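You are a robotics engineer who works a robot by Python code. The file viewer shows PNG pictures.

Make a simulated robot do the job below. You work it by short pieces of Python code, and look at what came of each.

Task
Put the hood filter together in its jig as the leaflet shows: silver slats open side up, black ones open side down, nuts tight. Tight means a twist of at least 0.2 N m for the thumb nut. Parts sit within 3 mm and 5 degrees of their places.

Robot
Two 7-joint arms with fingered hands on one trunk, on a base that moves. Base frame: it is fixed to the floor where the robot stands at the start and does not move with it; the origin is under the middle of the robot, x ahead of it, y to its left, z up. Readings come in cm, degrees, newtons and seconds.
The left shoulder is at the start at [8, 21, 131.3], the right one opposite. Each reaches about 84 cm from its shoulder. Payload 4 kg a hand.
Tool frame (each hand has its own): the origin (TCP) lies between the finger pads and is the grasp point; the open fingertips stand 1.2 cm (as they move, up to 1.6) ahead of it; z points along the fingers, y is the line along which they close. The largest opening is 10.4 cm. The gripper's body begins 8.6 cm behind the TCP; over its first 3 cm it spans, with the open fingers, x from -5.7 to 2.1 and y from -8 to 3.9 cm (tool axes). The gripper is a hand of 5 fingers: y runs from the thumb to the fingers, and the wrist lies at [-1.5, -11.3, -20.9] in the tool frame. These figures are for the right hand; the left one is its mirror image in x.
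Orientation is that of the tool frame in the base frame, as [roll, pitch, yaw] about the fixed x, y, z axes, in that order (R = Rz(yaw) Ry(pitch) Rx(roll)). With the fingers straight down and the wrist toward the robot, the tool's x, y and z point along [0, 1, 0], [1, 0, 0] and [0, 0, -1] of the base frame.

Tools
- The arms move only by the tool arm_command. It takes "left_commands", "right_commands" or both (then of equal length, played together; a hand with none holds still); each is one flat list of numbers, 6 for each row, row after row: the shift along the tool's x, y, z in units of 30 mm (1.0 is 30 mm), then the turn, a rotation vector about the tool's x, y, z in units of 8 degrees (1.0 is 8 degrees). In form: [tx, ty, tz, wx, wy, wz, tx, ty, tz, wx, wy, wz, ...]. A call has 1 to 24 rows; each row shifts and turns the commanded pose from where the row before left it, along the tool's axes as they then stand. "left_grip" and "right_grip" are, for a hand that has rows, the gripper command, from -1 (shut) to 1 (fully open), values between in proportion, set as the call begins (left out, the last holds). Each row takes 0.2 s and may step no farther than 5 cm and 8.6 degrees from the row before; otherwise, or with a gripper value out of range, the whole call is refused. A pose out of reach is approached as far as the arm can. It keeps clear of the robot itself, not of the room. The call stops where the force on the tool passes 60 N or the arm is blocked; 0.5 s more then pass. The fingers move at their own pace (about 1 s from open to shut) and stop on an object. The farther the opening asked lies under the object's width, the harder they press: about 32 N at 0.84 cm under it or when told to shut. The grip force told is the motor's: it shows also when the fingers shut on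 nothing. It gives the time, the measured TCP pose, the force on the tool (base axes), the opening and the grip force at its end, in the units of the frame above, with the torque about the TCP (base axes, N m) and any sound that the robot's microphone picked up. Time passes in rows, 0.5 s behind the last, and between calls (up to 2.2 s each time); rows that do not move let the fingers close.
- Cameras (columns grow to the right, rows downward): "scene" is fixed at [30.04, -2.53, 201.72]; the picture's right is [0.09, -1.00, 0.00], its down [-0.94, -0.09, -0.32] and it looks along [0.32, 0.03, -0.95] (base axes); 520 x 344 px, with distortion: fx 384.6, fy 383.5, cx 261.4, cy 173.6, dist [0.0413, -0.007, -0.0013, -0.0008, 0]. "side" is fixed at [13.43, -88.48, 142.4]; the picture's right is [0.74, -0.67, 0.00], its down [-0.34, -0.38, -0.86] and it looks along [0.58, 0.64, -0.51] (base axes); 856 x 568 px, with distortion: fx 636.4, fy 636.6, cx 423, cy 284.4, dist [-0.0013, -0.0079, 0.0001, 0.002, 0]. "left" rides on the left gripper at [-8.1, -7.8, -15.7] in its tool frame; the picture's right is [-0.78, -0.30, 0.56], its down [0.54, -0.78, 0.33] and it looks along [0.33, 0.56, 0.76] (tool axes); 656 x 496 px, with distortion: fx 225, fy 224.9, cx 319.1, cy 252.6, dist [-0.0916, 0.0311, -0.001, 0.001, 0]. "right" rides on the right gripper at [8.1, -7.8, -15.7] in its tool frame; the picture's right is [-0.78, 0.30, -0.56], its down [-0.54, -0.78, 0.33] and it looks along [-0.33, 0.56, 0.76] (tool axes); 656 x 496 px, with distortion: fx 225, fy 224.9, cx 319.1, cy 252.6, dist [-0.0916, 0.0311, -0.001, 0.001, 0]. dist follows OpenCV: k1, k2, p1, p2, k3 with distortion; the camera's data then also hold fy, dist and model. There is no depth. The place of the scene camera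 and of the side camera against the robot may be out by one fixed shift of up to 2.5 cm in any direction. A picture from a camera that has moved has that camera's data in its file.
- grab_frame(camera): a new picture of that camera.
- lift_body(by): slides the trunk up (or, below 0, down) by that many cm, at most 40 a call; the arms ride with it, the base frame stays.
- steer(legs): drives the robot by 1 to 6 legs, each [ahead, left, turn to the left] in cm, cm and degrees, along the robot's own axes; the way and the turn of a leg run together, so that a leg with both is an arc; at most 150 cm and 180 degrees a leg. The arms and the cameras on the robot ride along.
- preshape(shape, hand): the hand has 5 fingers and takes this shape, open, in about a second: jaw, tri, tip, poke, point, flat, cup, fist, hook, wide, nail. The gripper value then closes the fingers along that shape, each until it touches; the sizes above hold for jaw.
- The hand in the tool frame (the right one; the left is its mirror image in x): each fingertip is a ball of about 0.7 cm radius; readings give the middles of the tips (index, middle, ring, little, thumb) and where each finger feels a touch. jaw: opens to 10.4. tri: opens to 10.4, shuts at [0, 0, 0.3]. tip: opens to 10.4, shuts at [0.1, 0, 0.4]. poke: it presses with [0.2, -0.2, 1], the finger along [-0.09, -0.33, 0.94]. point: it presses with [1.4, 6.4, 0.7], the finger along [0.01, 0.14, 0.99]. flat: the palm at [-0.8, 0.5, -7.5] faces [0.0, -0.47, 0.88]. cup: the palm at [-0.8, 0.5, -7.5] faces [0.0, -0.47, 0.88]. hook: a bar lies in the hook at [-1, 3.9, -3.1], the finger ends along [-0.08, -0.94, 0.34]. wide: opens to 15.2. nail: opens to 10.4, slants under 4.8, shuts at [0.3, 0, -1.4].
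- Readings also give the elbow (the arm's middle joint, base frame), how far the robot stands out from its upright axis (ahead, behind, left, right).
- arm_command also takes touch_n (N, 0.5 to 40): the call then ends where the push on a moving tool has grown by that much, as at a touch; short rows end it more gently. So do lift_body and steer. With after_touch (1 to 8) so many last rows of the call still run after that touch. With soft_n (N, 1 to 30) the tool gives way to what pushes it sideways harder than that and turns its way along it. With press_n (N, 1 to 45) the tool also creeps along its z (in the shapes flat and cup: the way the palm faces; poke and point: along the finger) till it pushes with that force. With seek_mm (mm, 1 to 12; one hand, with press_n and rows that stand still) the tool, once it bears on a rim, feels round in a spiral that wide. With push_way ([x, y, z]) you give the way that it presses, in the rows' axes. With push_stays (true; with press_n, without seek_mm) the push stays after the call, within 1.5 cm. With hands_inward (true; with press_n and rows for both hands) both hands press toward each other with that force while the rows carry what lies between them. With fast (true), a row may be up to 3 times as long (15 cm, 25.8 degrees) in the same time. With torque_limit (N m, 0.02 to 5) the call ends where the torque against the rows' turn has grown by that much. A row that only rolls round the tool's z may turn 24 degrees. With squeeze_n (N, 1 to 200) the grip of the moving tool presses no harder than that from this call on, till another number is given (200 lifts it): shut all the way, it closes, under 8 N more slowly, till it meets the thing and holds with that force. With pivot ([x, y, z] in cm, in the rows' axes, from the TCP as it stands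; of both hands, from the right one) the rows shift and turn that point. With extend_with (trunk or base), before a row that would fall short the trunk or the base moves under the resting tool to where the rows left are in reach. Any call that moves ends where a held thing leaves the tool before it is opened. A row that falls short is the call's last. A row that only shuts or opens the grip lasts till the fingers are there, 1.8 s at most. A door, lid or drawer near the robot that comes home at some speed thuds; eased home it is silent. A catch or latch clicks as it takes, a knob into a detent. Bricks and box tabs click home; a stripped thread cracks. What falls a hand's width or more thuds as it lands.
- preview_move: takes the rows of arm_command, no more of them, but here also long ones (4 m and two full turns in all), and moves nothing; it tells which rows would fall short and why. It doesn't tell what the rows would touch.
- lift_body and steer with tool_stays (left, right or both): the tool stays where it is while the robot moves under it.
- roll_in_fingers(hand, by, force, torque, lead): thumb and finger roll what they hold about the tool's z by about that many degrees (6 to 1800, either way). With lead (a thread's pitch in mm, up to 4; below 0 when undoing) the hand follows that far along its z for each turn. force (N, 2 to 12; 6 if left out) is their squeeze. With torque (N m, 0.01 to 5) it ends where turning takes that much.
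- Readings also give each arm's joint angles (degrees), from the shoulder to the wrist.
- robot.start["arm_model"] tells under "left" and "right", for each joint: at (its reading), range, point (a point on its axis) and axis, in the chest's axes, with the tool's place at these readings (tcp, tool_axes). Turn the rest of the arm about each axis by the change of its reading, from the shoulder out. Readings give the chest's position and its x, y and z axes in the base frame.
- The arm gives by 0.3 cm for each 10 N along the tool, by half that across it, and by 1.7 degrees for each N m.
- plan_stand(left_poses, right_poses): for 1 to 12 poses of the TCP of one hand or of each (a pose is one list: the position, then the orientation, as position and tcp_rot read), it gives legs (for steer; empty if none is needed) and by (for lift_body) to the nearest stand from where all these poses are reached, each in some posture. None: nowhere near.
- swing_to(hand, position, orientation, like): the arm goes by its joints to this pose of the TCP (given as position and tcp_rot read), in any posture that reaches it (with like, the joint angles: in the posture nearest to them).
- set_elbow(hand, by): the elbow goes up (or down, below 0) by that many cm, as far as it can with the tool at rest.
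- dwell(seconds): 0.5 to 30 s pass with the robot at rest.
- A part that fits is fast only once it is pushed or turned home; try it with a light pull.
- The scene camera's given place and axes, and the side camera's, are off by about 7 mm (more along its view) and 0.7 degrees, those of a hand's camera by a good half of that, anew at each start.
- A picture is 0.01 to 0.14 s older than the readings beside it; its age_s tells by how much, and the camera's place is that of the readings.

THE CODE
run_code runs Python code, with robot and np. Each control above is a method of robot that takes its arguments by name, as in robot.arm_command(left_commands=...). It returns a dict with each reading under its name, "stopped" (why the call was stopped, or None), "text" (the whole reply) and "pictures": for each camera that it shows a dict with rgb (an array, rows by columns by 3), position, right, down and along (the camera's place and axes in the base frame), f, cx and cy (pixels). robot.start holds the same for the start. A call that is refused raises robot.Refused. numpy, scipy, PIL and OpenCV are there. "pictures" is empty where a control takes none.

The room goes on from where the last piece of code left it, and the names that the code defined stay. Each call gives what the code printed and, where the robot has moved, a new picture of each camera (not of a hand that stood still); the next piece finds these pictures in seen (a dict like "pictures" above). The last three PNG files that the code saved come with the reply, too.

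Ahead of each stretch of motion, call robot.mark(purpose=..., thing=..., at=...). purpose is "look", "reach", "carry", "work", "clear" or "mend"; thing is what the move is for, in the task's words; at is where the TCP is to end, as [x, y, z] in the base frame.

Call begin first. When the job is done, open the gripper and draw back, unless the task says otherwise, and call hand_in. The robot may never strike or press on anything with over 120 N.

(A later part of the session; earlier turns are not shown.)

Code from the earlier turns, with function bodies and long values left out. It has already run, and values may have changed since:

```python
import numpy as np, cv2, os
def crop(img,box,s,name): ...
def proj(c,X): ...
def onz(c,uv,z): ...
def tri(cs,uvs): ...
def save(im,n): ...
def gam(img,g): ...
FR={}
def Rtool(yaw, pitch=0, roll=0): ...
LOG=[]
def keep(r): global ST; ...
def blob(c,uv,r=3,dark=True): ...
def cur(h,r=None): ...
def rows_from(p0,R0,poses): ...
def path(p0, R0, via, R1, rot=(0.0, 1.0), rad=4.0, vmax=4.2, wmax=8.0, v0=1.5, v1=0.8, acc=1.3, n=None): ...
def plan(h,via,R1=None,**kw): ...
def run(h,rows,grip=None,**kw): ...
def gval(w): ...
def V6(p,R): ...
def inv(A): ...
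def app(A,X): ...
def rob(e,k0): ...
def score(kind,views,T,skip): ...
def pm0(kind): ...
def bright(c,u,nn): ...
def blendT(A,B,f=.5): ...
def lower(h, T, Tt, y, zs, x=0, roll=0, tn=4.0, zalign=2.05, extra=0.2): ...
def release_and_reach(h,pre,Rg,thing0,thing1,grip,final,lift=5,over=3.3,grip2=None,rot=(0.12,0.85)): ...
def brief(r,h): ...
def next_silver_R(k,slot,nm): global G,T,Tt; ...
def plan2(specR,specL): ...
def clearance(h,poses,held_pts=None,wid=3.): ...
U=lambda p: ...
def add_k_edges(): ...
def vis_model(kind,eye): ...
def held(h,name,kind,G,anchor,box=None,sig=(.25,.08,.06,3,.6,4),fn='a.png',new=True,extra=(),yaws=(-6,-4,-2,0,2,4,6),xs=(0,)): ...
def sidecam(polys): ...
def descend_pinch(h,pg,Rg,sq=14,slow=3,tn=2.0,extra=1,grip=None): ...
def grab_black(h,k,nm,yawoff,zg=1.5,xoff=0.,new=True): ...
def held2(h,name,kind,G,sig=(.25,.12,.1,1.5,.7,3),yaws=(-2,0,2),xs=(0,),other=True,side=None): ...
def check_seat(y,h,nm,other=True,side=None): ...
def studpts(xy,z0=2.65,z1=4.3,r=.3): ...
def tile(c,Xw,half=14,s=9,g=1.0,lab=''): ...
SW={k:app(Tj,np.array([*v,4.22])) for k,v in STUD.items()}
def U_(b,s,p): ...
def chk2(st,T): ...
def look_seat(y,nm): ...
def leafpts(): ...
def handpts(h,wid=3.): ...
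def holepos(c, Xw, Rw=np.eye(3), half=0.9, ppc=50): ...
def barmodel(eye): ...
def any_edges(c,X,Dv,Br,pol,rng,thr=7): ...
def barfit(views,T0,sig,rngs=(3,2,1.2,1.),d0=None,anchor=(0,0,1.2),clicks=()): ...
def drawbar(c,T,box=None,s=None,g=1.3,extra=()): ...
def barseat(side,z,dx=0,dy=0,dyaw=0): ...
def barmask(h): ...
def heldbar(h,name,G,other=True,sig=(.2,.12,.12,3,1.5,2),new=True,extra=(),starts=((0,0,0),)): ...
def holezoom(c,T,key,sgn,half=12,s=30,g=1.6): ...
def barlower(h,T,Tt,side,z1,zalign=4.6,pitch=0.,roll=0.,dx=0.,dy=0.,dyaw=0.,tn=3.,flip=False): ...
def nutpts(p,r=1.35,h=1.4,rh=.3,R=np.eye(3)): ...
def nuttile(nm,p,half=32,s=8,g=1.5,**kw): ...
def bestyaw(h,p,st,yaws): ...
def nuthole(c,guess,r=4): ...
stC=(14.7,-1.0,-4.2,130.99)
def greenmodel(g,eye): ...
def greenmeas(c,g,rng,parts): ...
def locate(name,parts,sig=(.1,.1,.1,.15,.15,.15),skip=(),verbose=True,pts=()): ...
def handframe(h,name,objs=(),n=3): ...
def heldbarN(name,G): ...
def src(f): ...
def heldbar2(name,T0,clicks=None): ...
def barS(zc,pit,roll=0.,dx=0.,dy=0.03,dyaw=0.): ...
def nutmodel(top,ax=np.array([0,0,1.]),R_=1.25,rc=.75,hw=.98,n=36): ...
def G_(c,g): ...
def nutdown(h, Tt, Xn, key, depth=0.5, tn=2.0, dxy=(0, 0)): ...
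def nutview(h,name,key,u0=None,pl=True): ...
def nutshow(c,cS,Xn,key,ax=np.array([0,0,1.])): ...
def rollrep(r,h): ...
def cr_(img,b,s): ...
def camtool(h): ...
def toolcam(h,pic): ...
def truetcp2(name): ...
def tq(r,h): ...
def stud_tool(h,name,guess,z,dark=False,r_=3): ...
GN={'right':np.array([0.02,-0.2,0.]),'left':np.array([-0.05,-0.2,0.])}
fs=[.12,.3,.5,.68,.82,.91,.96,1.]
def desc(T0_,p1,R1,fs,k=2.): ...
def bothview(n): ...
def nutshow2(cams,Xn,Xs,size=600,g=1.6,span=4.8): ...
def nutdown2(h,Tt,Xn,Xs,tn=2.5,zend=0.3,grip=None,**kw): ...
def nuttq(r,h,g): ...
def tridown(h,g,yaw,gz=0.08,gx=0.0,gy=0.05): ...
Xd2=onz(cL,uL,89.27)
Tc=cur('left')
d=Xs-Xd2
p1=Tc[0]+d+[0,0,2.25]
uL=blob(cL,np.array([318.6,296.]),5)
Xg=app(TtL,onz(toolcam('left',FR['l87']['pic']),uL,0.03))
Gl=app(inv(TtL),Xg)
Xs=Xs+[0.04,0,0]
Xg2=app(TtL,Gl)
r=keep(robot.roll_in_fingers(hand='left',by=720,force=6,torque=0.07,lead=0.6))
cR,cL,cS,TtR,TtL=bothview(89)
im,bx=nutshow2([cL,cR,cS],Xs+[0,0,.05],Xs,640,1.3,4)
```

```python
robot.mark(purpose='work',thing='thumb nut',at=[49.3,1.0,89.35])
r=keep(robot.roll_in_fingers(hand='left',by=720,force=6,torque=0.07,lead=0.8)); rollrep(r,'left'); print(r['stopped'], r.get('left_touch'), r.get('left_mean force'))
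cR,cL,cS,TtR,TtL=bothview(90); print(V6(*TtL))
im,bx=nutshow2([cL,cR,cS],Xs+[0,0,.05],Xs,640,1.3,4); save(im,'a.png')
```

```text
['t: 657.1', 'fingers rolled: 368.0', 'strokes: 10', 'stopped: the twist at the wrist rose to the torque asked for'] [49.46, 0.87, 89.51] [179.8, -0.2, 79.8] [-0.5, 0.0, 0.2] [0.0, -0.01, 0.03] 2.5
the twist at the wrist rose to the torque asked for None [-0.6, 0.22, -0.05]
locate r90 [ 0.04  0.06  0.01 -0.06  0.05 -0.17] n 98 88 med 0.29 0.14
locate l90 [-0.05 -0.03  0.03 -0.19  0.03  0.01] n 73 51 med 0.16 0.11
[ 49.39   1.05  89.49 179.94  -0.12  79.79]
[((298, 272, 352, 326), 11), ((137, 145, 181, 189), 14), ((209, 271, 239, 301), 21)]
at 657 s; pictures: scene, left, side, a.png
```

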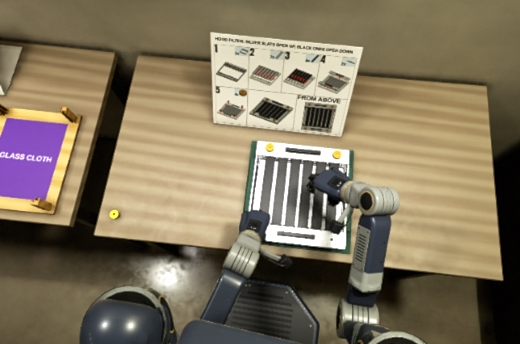

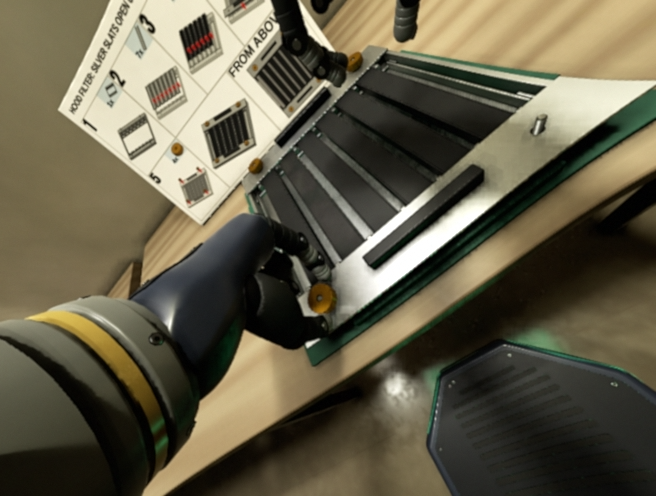

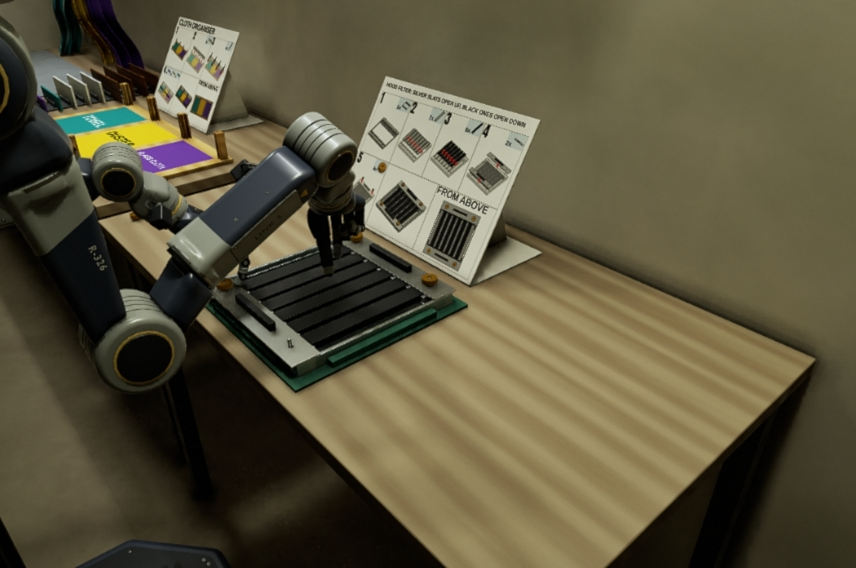

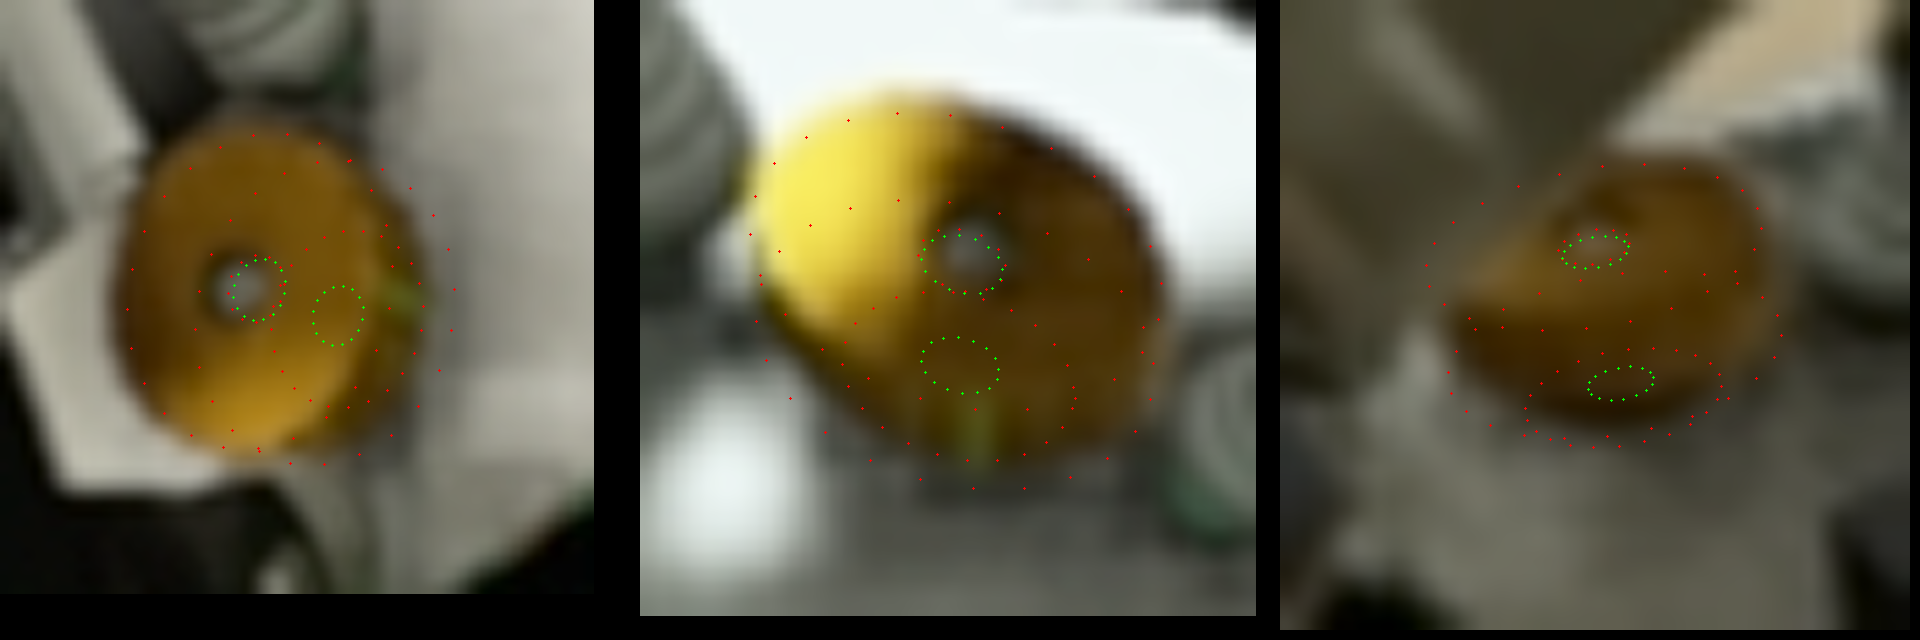

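```python
uR=blob(cR,U_(bx[1][0],14,(972-640,250)),3,dark=False); uL=blob(cL,U_(bx[0][0],11,(245,287)),3,dark=False)
XNL=tri([cL,cR],[uL,uR]); print('NL stud top',XNL)
robot.mark(purpose='clear',thing='thumb nut',at=[49.4,2,94.5])
r=run('left',[0]*6,gval(3.9))
q0,_=cur('left'); RL=Rtool(92); X2=np.array([51.15,45.4,86.37]); pL=X2-RL@GN['left']+[0,0,2.6]
posesL=path(*cur('left'),[q0+[0,0,5.0],pL+[0,-4,4.5],pL],RL,rot=(.1,.9),rad=[2.5,4],v0=.8,v1=.5)
RR=Rtool(172); pR=XNL-RR@np.array([0,0.05,0])+[0,0,2.1]
n=len(posesL); pr_=path(*TtR,[pR+[1.5,-2.2,2.5],pR],RR,rot=(0,.85),rad=2.5,n=n-2,v0=.4,v1=.4,vmax=2.2); posesR=[TtR,TtR]+pr_
print(n,[round(float(np.linalg.norm(a[0]-b[0]))) for a,b in zip(posesL,posesR)])
cmd=dict(right_commands=rows_from(*TtR,posesR),left_commands=rows_from(*cur('left'),posesL))
print(robot.preview_move(**cmd)['text'][:200])
robot.mark(purpose='reach',thing='thumb nut',at=pR.round(1).tolist())
r=keep(robot.arm_command(**cmd)); brief(r,'right'); brief(r,'left'); print(pR,pL)
cR,cL,cS,TtR,TtL=bothview(91); print(V6(*TtR))
zt=0.5*(TtR[0][2]+cur('right')[0][2])-XNL[2]
g,u=stud_tool('right','r91',proj(cR,XNL),zt,False,3); print(g,u)
im,bx=nutshow2([cR,cS],XNL+[0,0,.05],XNL,640,1.3,5); save(im,'a.png')
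```

```text
NL stud top [48.68  0.79 90.04]
t 657.7 left [49.47  0.86 89.5 ] [179.8, -0.1, 79.7] F [0.7, 1.0, 0.1] w 3.74 gf 0.1 q [ 31 -26 -54 114 -29 -61  12] | stop: 
      ['left_mean force: [-0.34, 0.2, 0.06]']
15 [20, 20, 22, 24, 26, 28, 30, 33, 35, 37, 40, 42, 44, 45, 45]
every row is in reach
left fingertips at the last pose, as now bent (base frame): [[53.9, 45.6, 88.5], [50.8, 46.4, 93.6], [50.4, 48.0, 94.5], [50.2, 49.1, 95.1], [48.5, 45.4, 88.6]]
right fingertips 
t 661.9 right [48.64  0.63 92.16] [179.8, -0.2, 172.0] F [-0.2, -0.1, 0.3] w 3.98 gf 0.0 q [ -8   9 -21 102  34 -88 -52] | stop: 
t 661.9 left [51.31 45.35 88.73] [-179.9, 0.1, 91.9] F [0.2, -0.1, -1.5] w 3.75 gf 0.1 q [ 51   9  15  95  29 -84 -58] | stop: 
[48.68  0.74 92.14] [51.35 45.46 88.97]
locate r91 [ 0.05 -0.13  0.05  0.16  0.05 -0.02] n 3 25 med 0.07 0.22
numpy/_core/fromnumeric.py:3860: RuntimeWarning: Mean of empty slice.
  return _methods._mean(a, axis=axis, dtype=dtype,
numpy/_core/_methods.py:144: RuntimeWarning: invalid value encountered in scalar divide
  ret = ret.dtype.type(ret / rcount)
locate l91 [0. 0. 0. 0. 0. 0.] n 0 0 med nan None
[ 48.57   0.74  92.21 179.71  -0.12 172.07]
[-0.2   0.24  2.14] [311.14 296.03]
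[((274, 266, 338, 330), 10), ((203, 264, 241, 302), 16)]
at 662 s; pictures: scene, right, left, side, a.png
```

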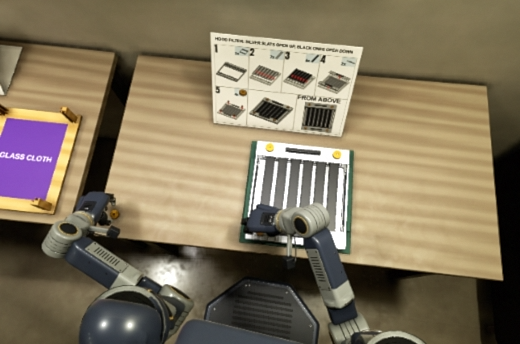

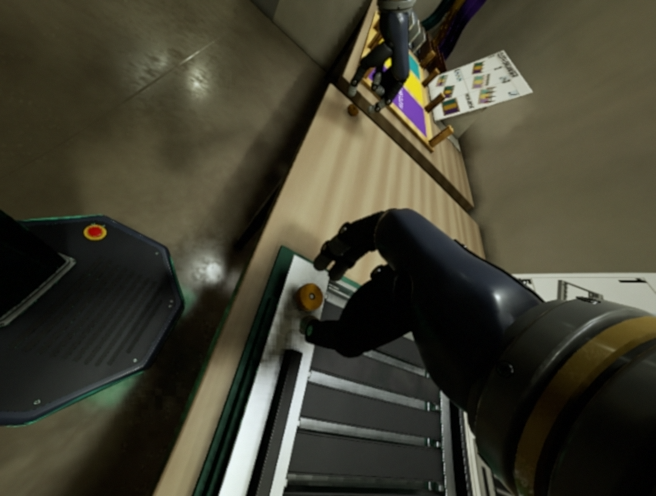

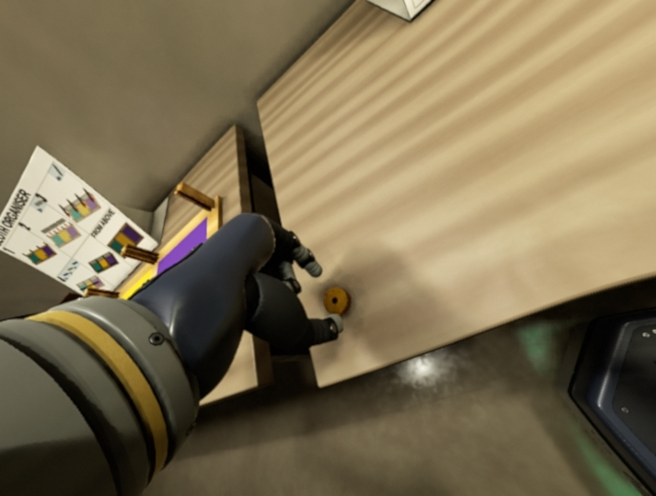

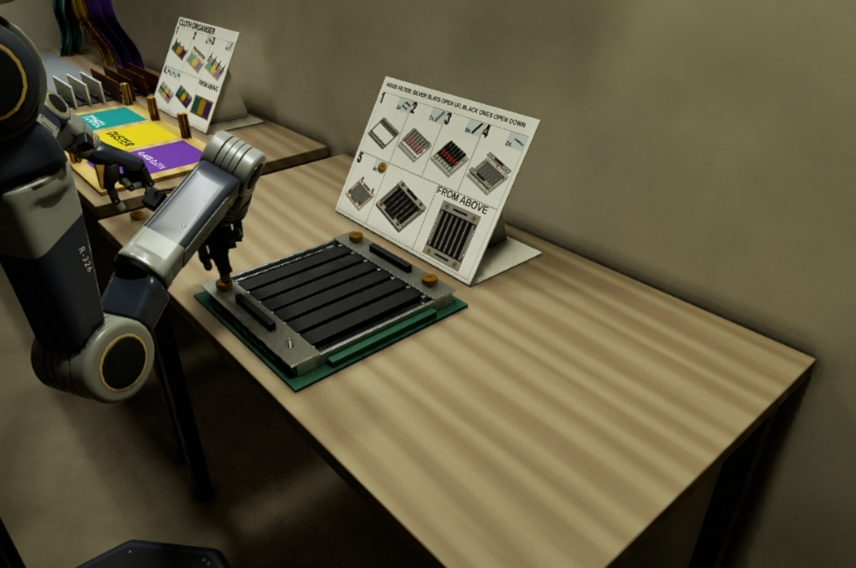

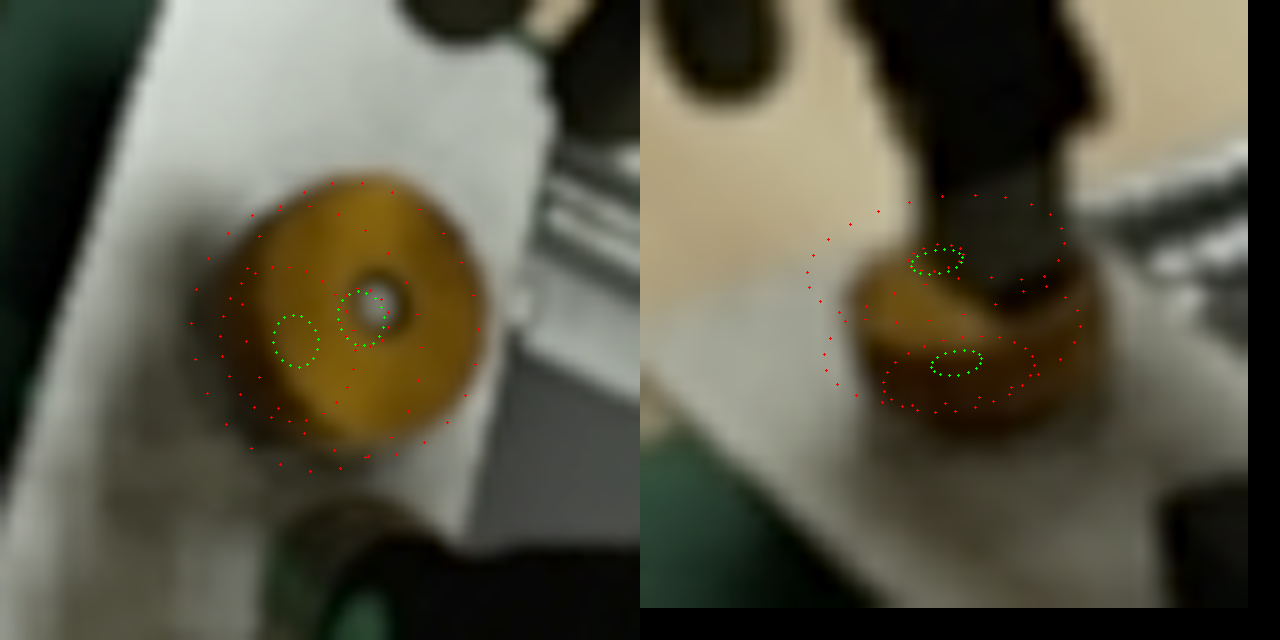

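```python
zt=0.5*(TtR[0][2]+cur('right')[0][2])-89.27
g,u=stud_tool('right','r91',(311.1,296.0),zt,False,3); print(g,app(TtR,g))
r=tridown('right',g,172,gz=0.03)
handframe('right','r92',[],6); zt=cur('right')[0][2]-89.27
g,u=stud_tool('right','r92',(321.3,293),0.03,False,3); print(g,u,zt)
crop(gam(FR['r92']['pic']['rgb'],1.6),(280,250,380,350),9,'a.png')
```

```text
[-0.57  0.6   2.92] [49.21  1.27 89.3 ]
t 664.0 right [49.38  1.23 89.29] [179.8, -0.2, 172.0] F [-0.2, -0.3, 0.1] w 3.77 gf 0.0 q [ -8   8 -22  96  34 -82 -54] | stop: 
[49.27  1.11 89.27] [[0.74, 2.59, 0.38], [-0.93, 2.43, 0.36], [-2.54, -0.75, -5.56], [-3.65, -0.79, -6.14], [-0.11, -2.67, 0.33]]
[0.02 0.03 0.03] [321.54 292.48] 0.020000000000010232
at 664 s; pictures: scene, right, side, a.png
```

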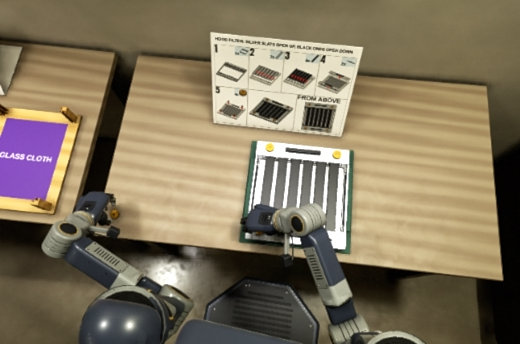

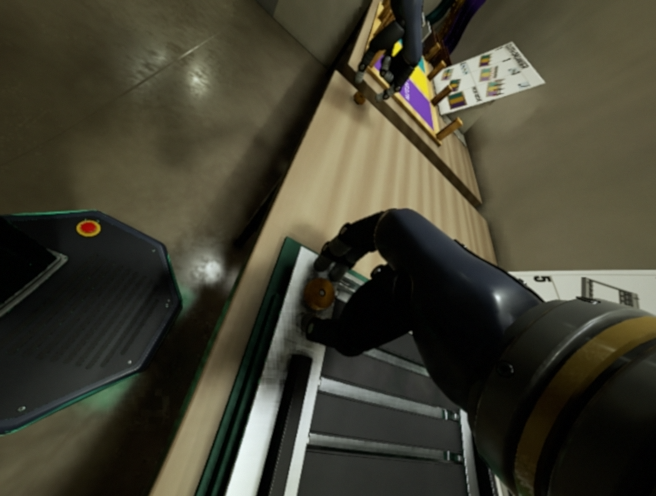

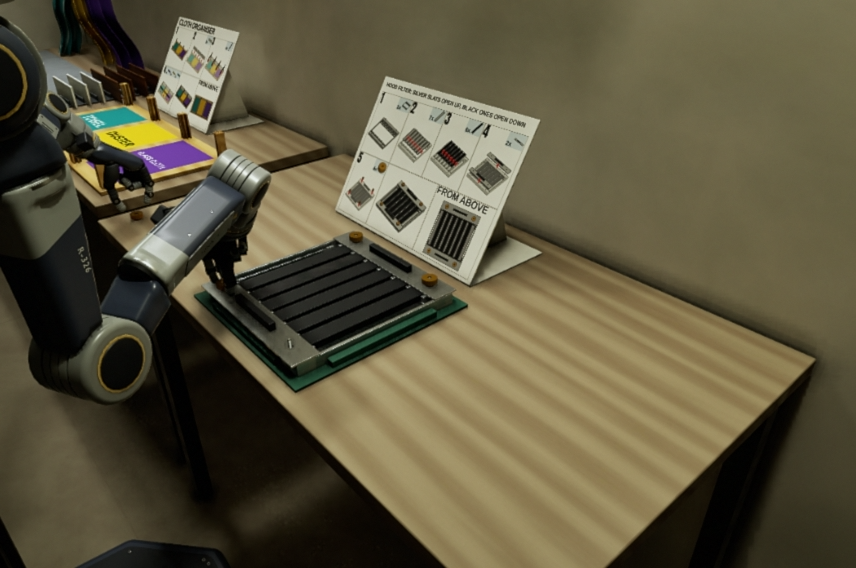

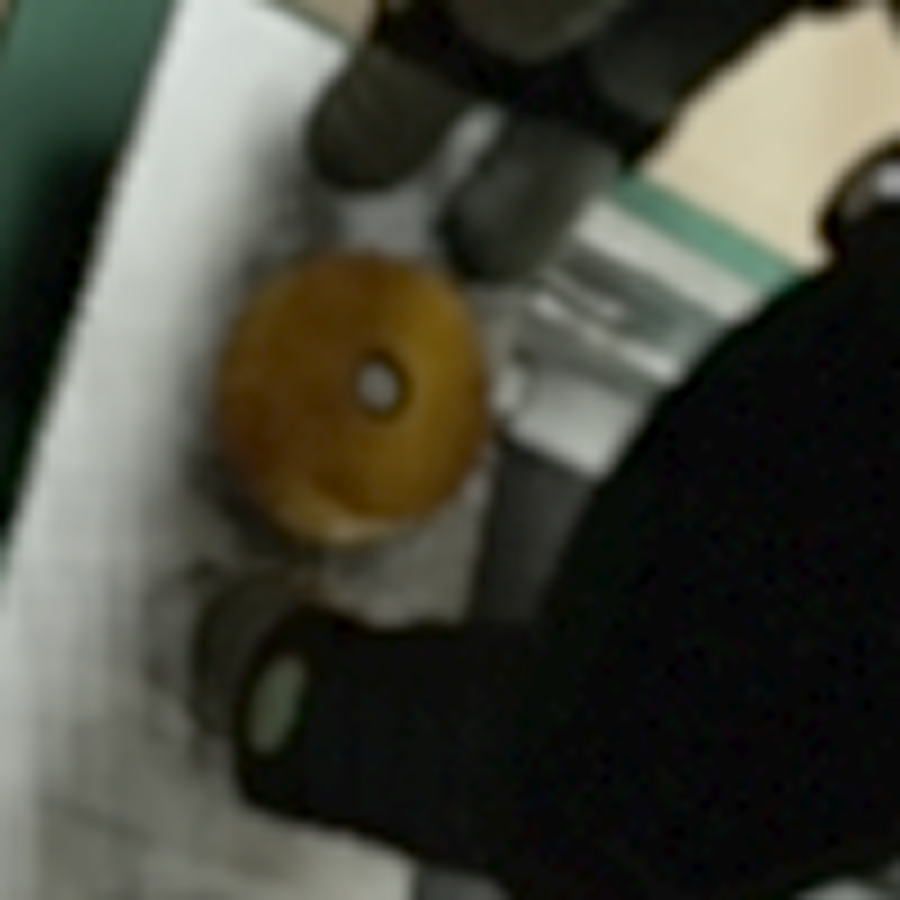

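```python
robot.mark(purpose='work',thing='thumb nut',at=[49.3,1.2,89.3])
r=run('right',[0]*6,-1,squeeze_n=24); tq(r,'right'); print(r['right_fingertips'][1])
if r['right_gripper_force']>12:
    r=run('right',[0,0,0,0,0,0.5]*12,torque_limit=0.28,pivot=[0.0,0.03,0]); tq(r,'right'); print(r['right_fingertips'][1])
handframe('right','r93',[],6); g,u=stud_tool('right','r93',(322,293),0.0,False,3); print(g,u); nuttq(r,'right',g)
crop(gam(FR['r93']['pic']['rgb'],1.6),(280,250,380,350),9,'a.png')
```

```text
t 665.7 right [49.43  1.13 89.26] [179.8, -0.2, 171.9] F [0.0, -1.5, 0.4] w 1.81 gf 24.5 q [ -8   8 -22  97  34 -82 -54] | stop: 
      ['right_mean force: [-0.06, -0.09, 0.01]', 'right_touch: [[0.68, 1.22, 0.34], [-0.67, 1.12, 0.41], -, -, [0.02, -1.23, 0.19]]']
  rot [179.8, -0.2, 171.9] tq [-0.01, 0.03, 0.01] F [0.0, -1.5, 0.4] tips [0.86, 1.59, 0.37] [0.05, -1.74, 0.24] touch [[0.68, 1.22, 0.34], [-0.67, 1.12, 0.41], None, None, [0.02, -1.23, 0.19]] | None
[-0.9, 1.55, 0.32]
t 670.2 right [49.39  1.14 89.28] [179.9, 0.2, 124.4] F [-1.9, -1.0, -0.9] w 1.63 gf 24.7 q [-15  -3 -27 107  -4 -67   3] | stop: 
      ['right_touch: [[0.61, 1.2, 0.23], [-0.76, 1.15, 0.25], -, -, [-0.09, -1.23, 0.19]]']
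  rot [179.9, 0.2, 124.4] tq [0.02, 0.0, 0.27] F [-1.9, -1.0, -0.9] tips [0.98, 1.53, 0.26] [-0.15, -1.73, 0.25] touch [[0.61, 1.2, 0.23], [-0.76, 1.15, 0.25], None, None, [-0.09, -1.23, 0.19]] | None
[-0.96, 1.39, 0.26]
[0.08 0.06 0.  ] [321.3  291.78]
  twist on the nut 0.268  F tool [ 0.3 -2.1  0.9]
at 670 s; pictures: scene, right, side, a.png
```

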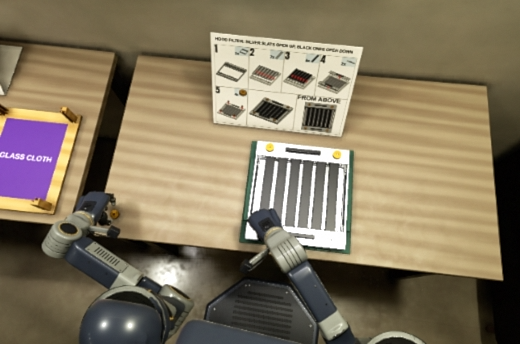

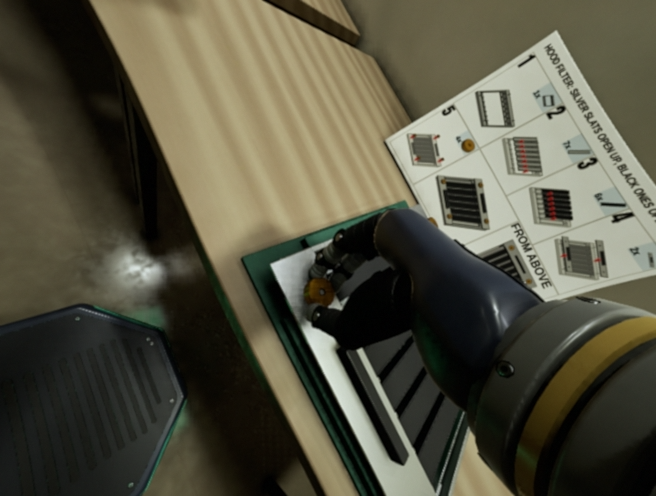

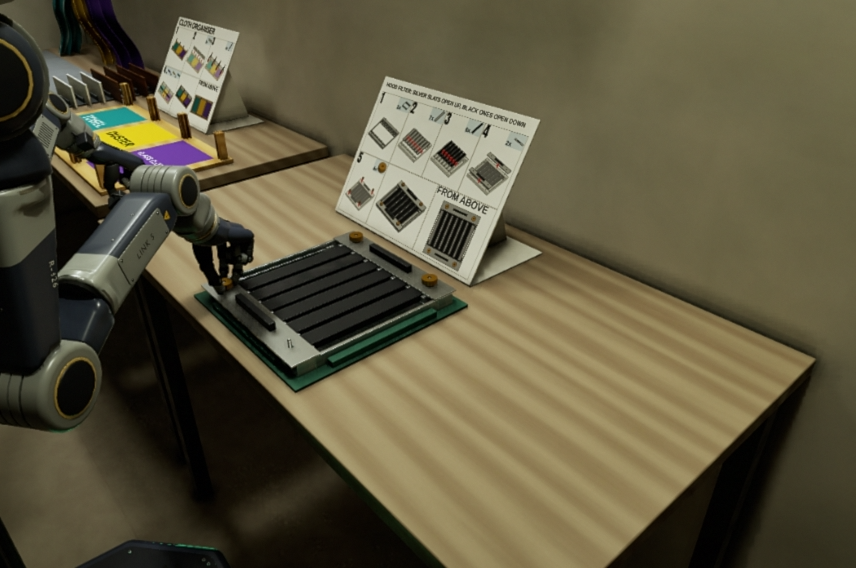

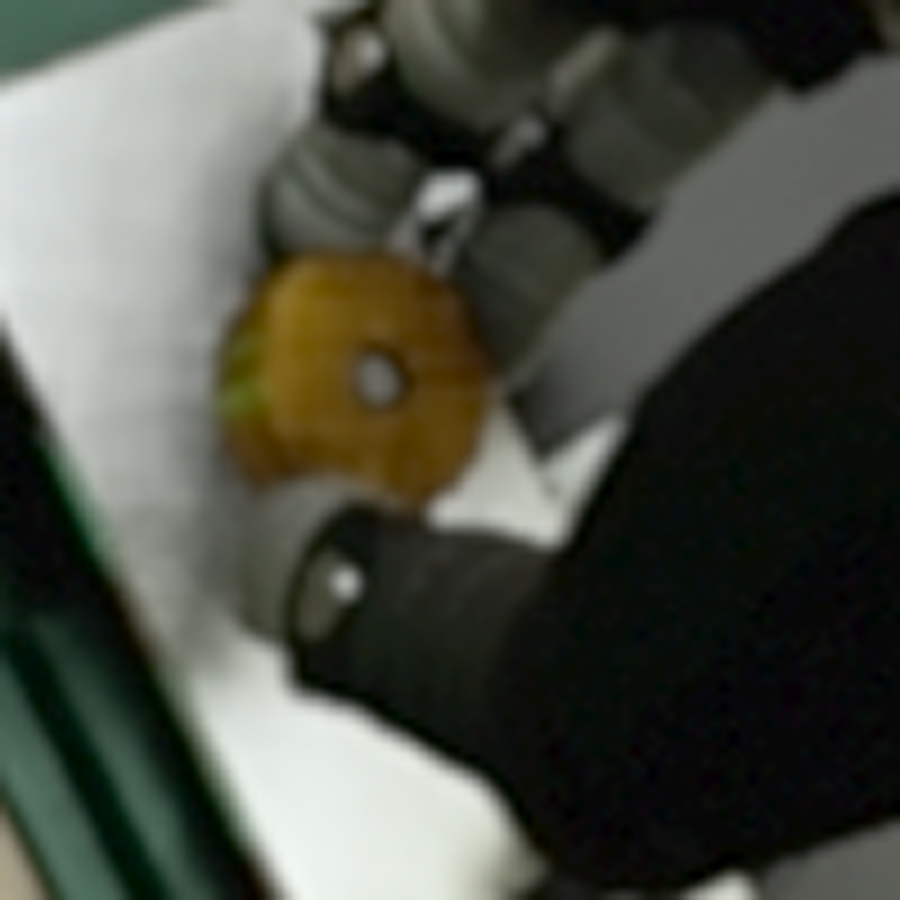

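```python
r=run('right',[0,0,0,0,0,0.4]*2,torque_limit=0.06,pivot=[0.05,0.05,0]); tq(r,'right'); t3=nuttq(r,'right',g)
print('R wait',bestyaw('right',np.array([62,-33,97.]),stC,[90,105,120,135]), bestyaw('right',np.array([56,-36,97.]),stC,[90,105,120,135,150]))
print('L NR',bestyaw('left',np.array([48.6,-20,89.5]),stC,[-20,0,20,40,60]))
handframe('left','l94',[],6); TtL=truetcp2('l94'); zt=0.5*(TtL[0][2]+cur('left')[0][2])-86.37
gL,u=stud_tool('left','l94',(335,299),zt,True,4); print('left',gL,u,TtL[0],cur('left')[0])
crop(gam(FR['l94']['pic']['rgb'],1.3),(270,250,380,350),8,'b.png')
```

```text
t 671.0 right [49.49  0.89 89.3 ] [179.8, 0.4, 117.8] F [1.4, -4.6, 0.2] w 1.67 gf 24.2 q [-16  -3 -29 107 -10 -68  13] | stop: 
      ['right_touch: [[0.71, 1.19, 0.45], [-0.69, 0.81, 0.2], -, -, [0.1, -1.17, 0.24]]']
  rot [179.8, 0.4, 117.8] tq [0.02, -0.01, 0.24] F [1.4, -4.6, 0.2] tips [0.75, 1.61, 0.35] [0.05, -1.64, 0.23] touch [[0.71, 1.19, 0.45], [-0.69, 0.81, 0.2], None, None, [0.1, -1.17, 0.24]] | None
  twist on the nut 0.242  F tool [-4.7 -0.9 -0.2]
R wait [(38, 90), (36, 105), (36, 120), (37, 135)] [(30, 90), (28, 105), (25, 120), (27, 135), (28, 150)]
L NR [(53, -20), (58, 0), (56, 20), (49, 40), (42, 60)]
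left [-0.04 -0.14  2.5 ] [334.05 300.64] [51.2  45.38 88.99] [51.33 45.3  88.75]
at 671 s; pictures: scene, right, side, b.png
```

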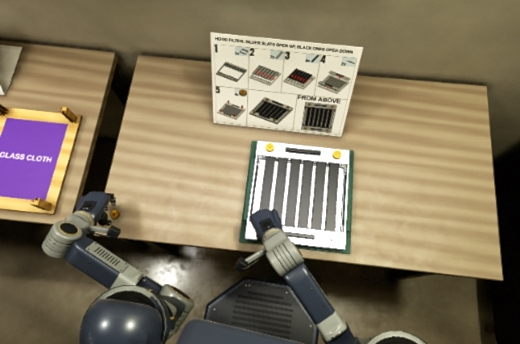

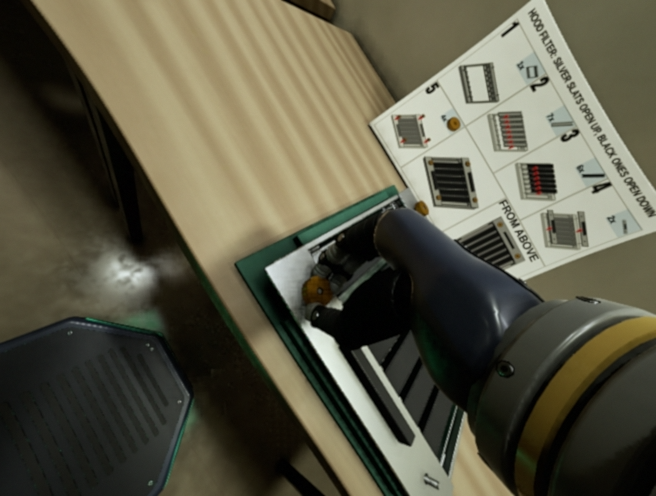

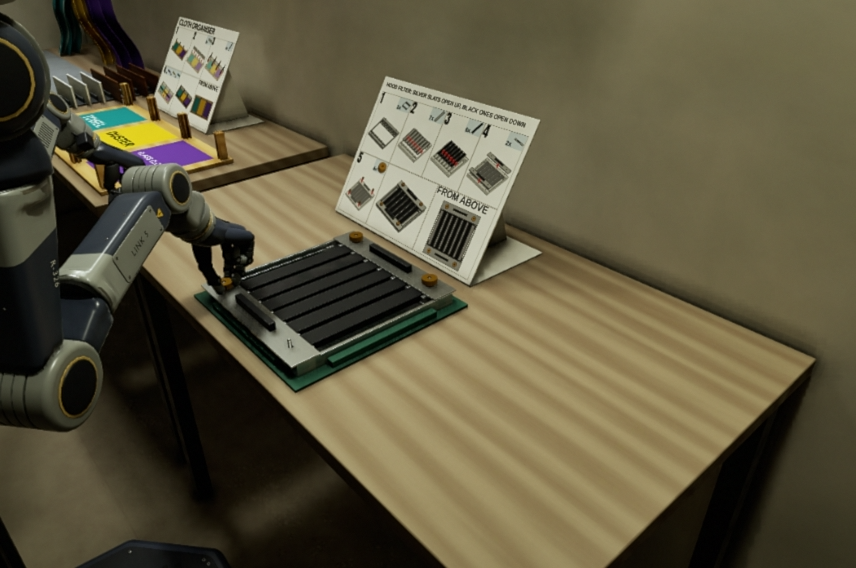

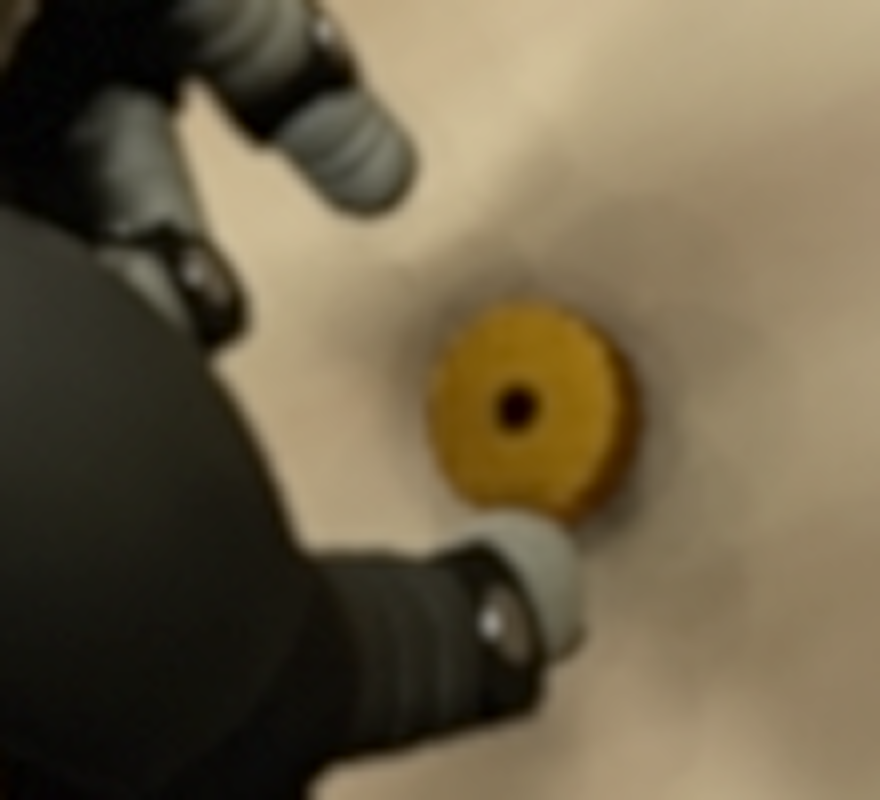

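```python
ts=[]
for i in range(4):
    r=keep(robot.dwell(seconds=0.5)); ts.append(r['right_wrist_torque'][2])
print(ts,r['right_mean force'],r['right_fingertips'],r['right_touch'],[l['left_wrist_torque'][2] for l in LOG[-8:]])
handframe('right','r95',[],6); g,u=stud_tool('right','r95',(319.5,290.5),0.0,False,3); print(g,u); nuttq(r,'right',g)
crop(gam(FR['r95']['pic']['rgb'],1.6),(280,250,380,350),9,'a.png')
```

```text
[0.27, 0.29, 0.23, 0.22] [0.05, -4.62, -0.54] [[0.78, 1.59, 0.37], [-0.95, 1.17, 0.25], [-2.53, -0.5, -6.49], [-3.7, -0.63, -7.08], [-0.11, -1.61, 0.22]] [[0.74, 1.37, 0.4], [-0.81, 0.82, 0.29], None, None, [0.09, -1.13, 0.21]] [0.01, 0.04, 0.02, -0.02, 0.01, 0.01, 0.01, 0.03]
[0.32 0.04 0.  ] [319.06 290.58]
  twist on the nut 0.215  F tool [-4.1 -2.1  0.6]
at 673 s; pictures: scene, side, a.png
```

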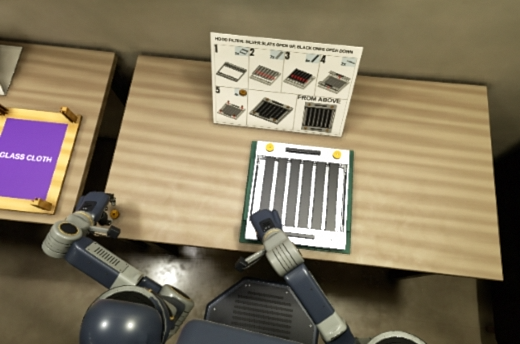

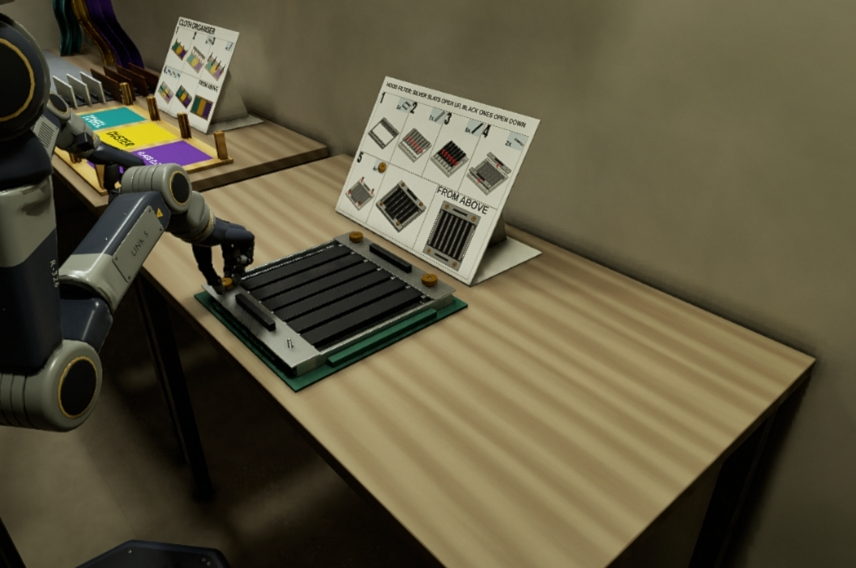

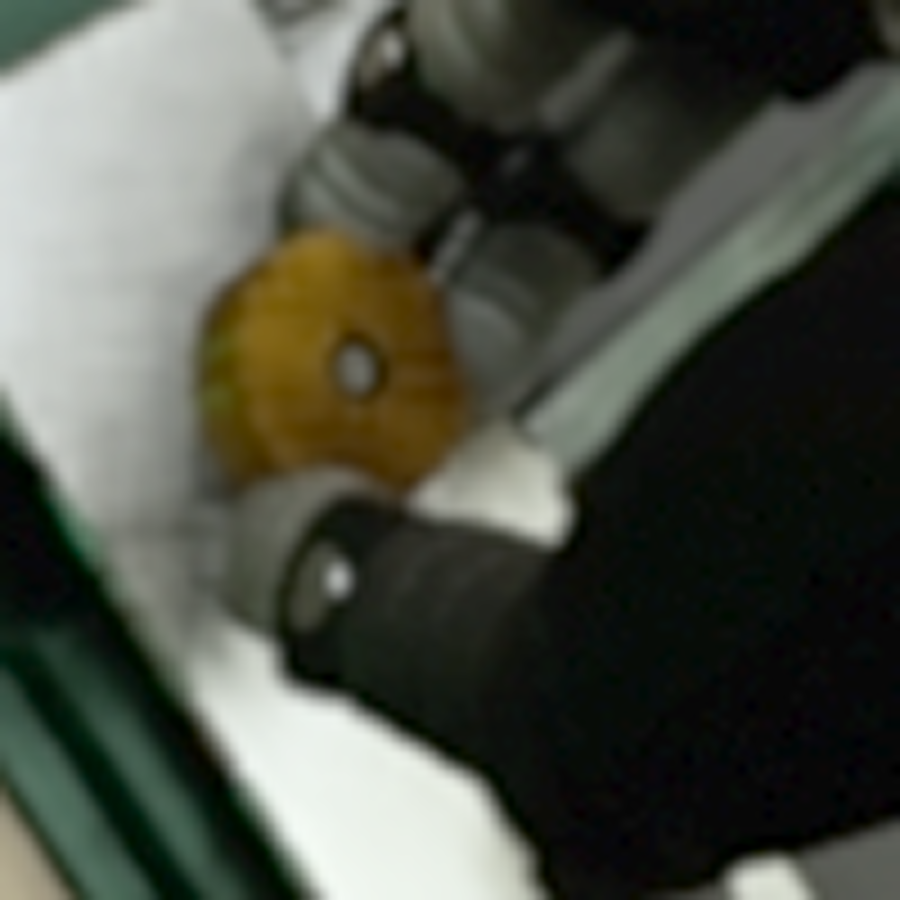

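```python
robot.mark(purpose='clear',thing='thumb nut',at=[49.4,1,89.3])
r=run('right',[0]*6,gval(3.8))
Tc=cur('left'); XL=app(Tc,gL); RL=Rtool(92); pL=XL-RL@np.array([0.0,-0.2,0.03])
robot.mark(purpose='reach',thing='thumb nut',at=pL.round(1).tolist())
r=run('left',rows_from(*Tc,desc(Tc,pL,RL,fs)),touch_n=3); print(pL)
handframe('left','l96',[],4); g,u=stud_tool('left','l96',(320,296),0.03,True,5); print(g,u)
if r['left_position'][2]<86.62 and abs(g[0])<0.25 and abs(g[1]+.2)<0.3:
    r=run('left',[0]*6,-1,squeeze_n=9); print(r['left_fingertips'])
handframe('left','l97',[],6); g,u=stud_tool('left','l97',(320,296),0.03,True,5); print('in hand',g,u)
crop(gam(FR['l97']['pic']['rgb'],1.3),(270,250,380,350),8,'b.png')
```

```text
t 675.4 right [49.52  0.88 89.31] [179.8, 0.4, 118.0] F [0.2, -0.8, 0.2] w 3.84 gf 0.1 q [-16  -3 -29 107 -10 -68  12] | stop: 
      ['right_mean force: [-0.09, -0.74, -0.27]']
t 677.3 left [51.3  45.34 86.43] [-179.9, 0.2, 91.9] F [-0.9, -0.1, 0.7] w 3.75 gf 0.0 q [ 51   8  15  92  30 -80 -60] | stop: 
[51.46 45.42 86.38]
[-0.17 -0.13  0.03] [320.96 294.95]
t 678.8 left [51.29 45.35 86.42] [-179.9, 0.2, 91.9] F [0.7, 0.2, 0.2] w 2.32 gf 8.3 q [ 51   8  15  92  30 -80 -60] | stop: 
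      ['left_mean force: [-0.21, 0.01, 0.01]', 'left_touch: [[0.04, 1.36, 0.38], -, -, -, [-0.08, -1.25, 0.27]]']
[[-0.03, 1.73, 0.41], [0.9, -0.43, -5.22], [2.53, -0.75, -6.04], [3.56, -0.76, -6.62], [0.03, -1.73, 0.35]]
in hand [-0.1   0.07  0.03] [319.63 293.43]
at 679 s; pictures: scene, right, left, side, b.png
```

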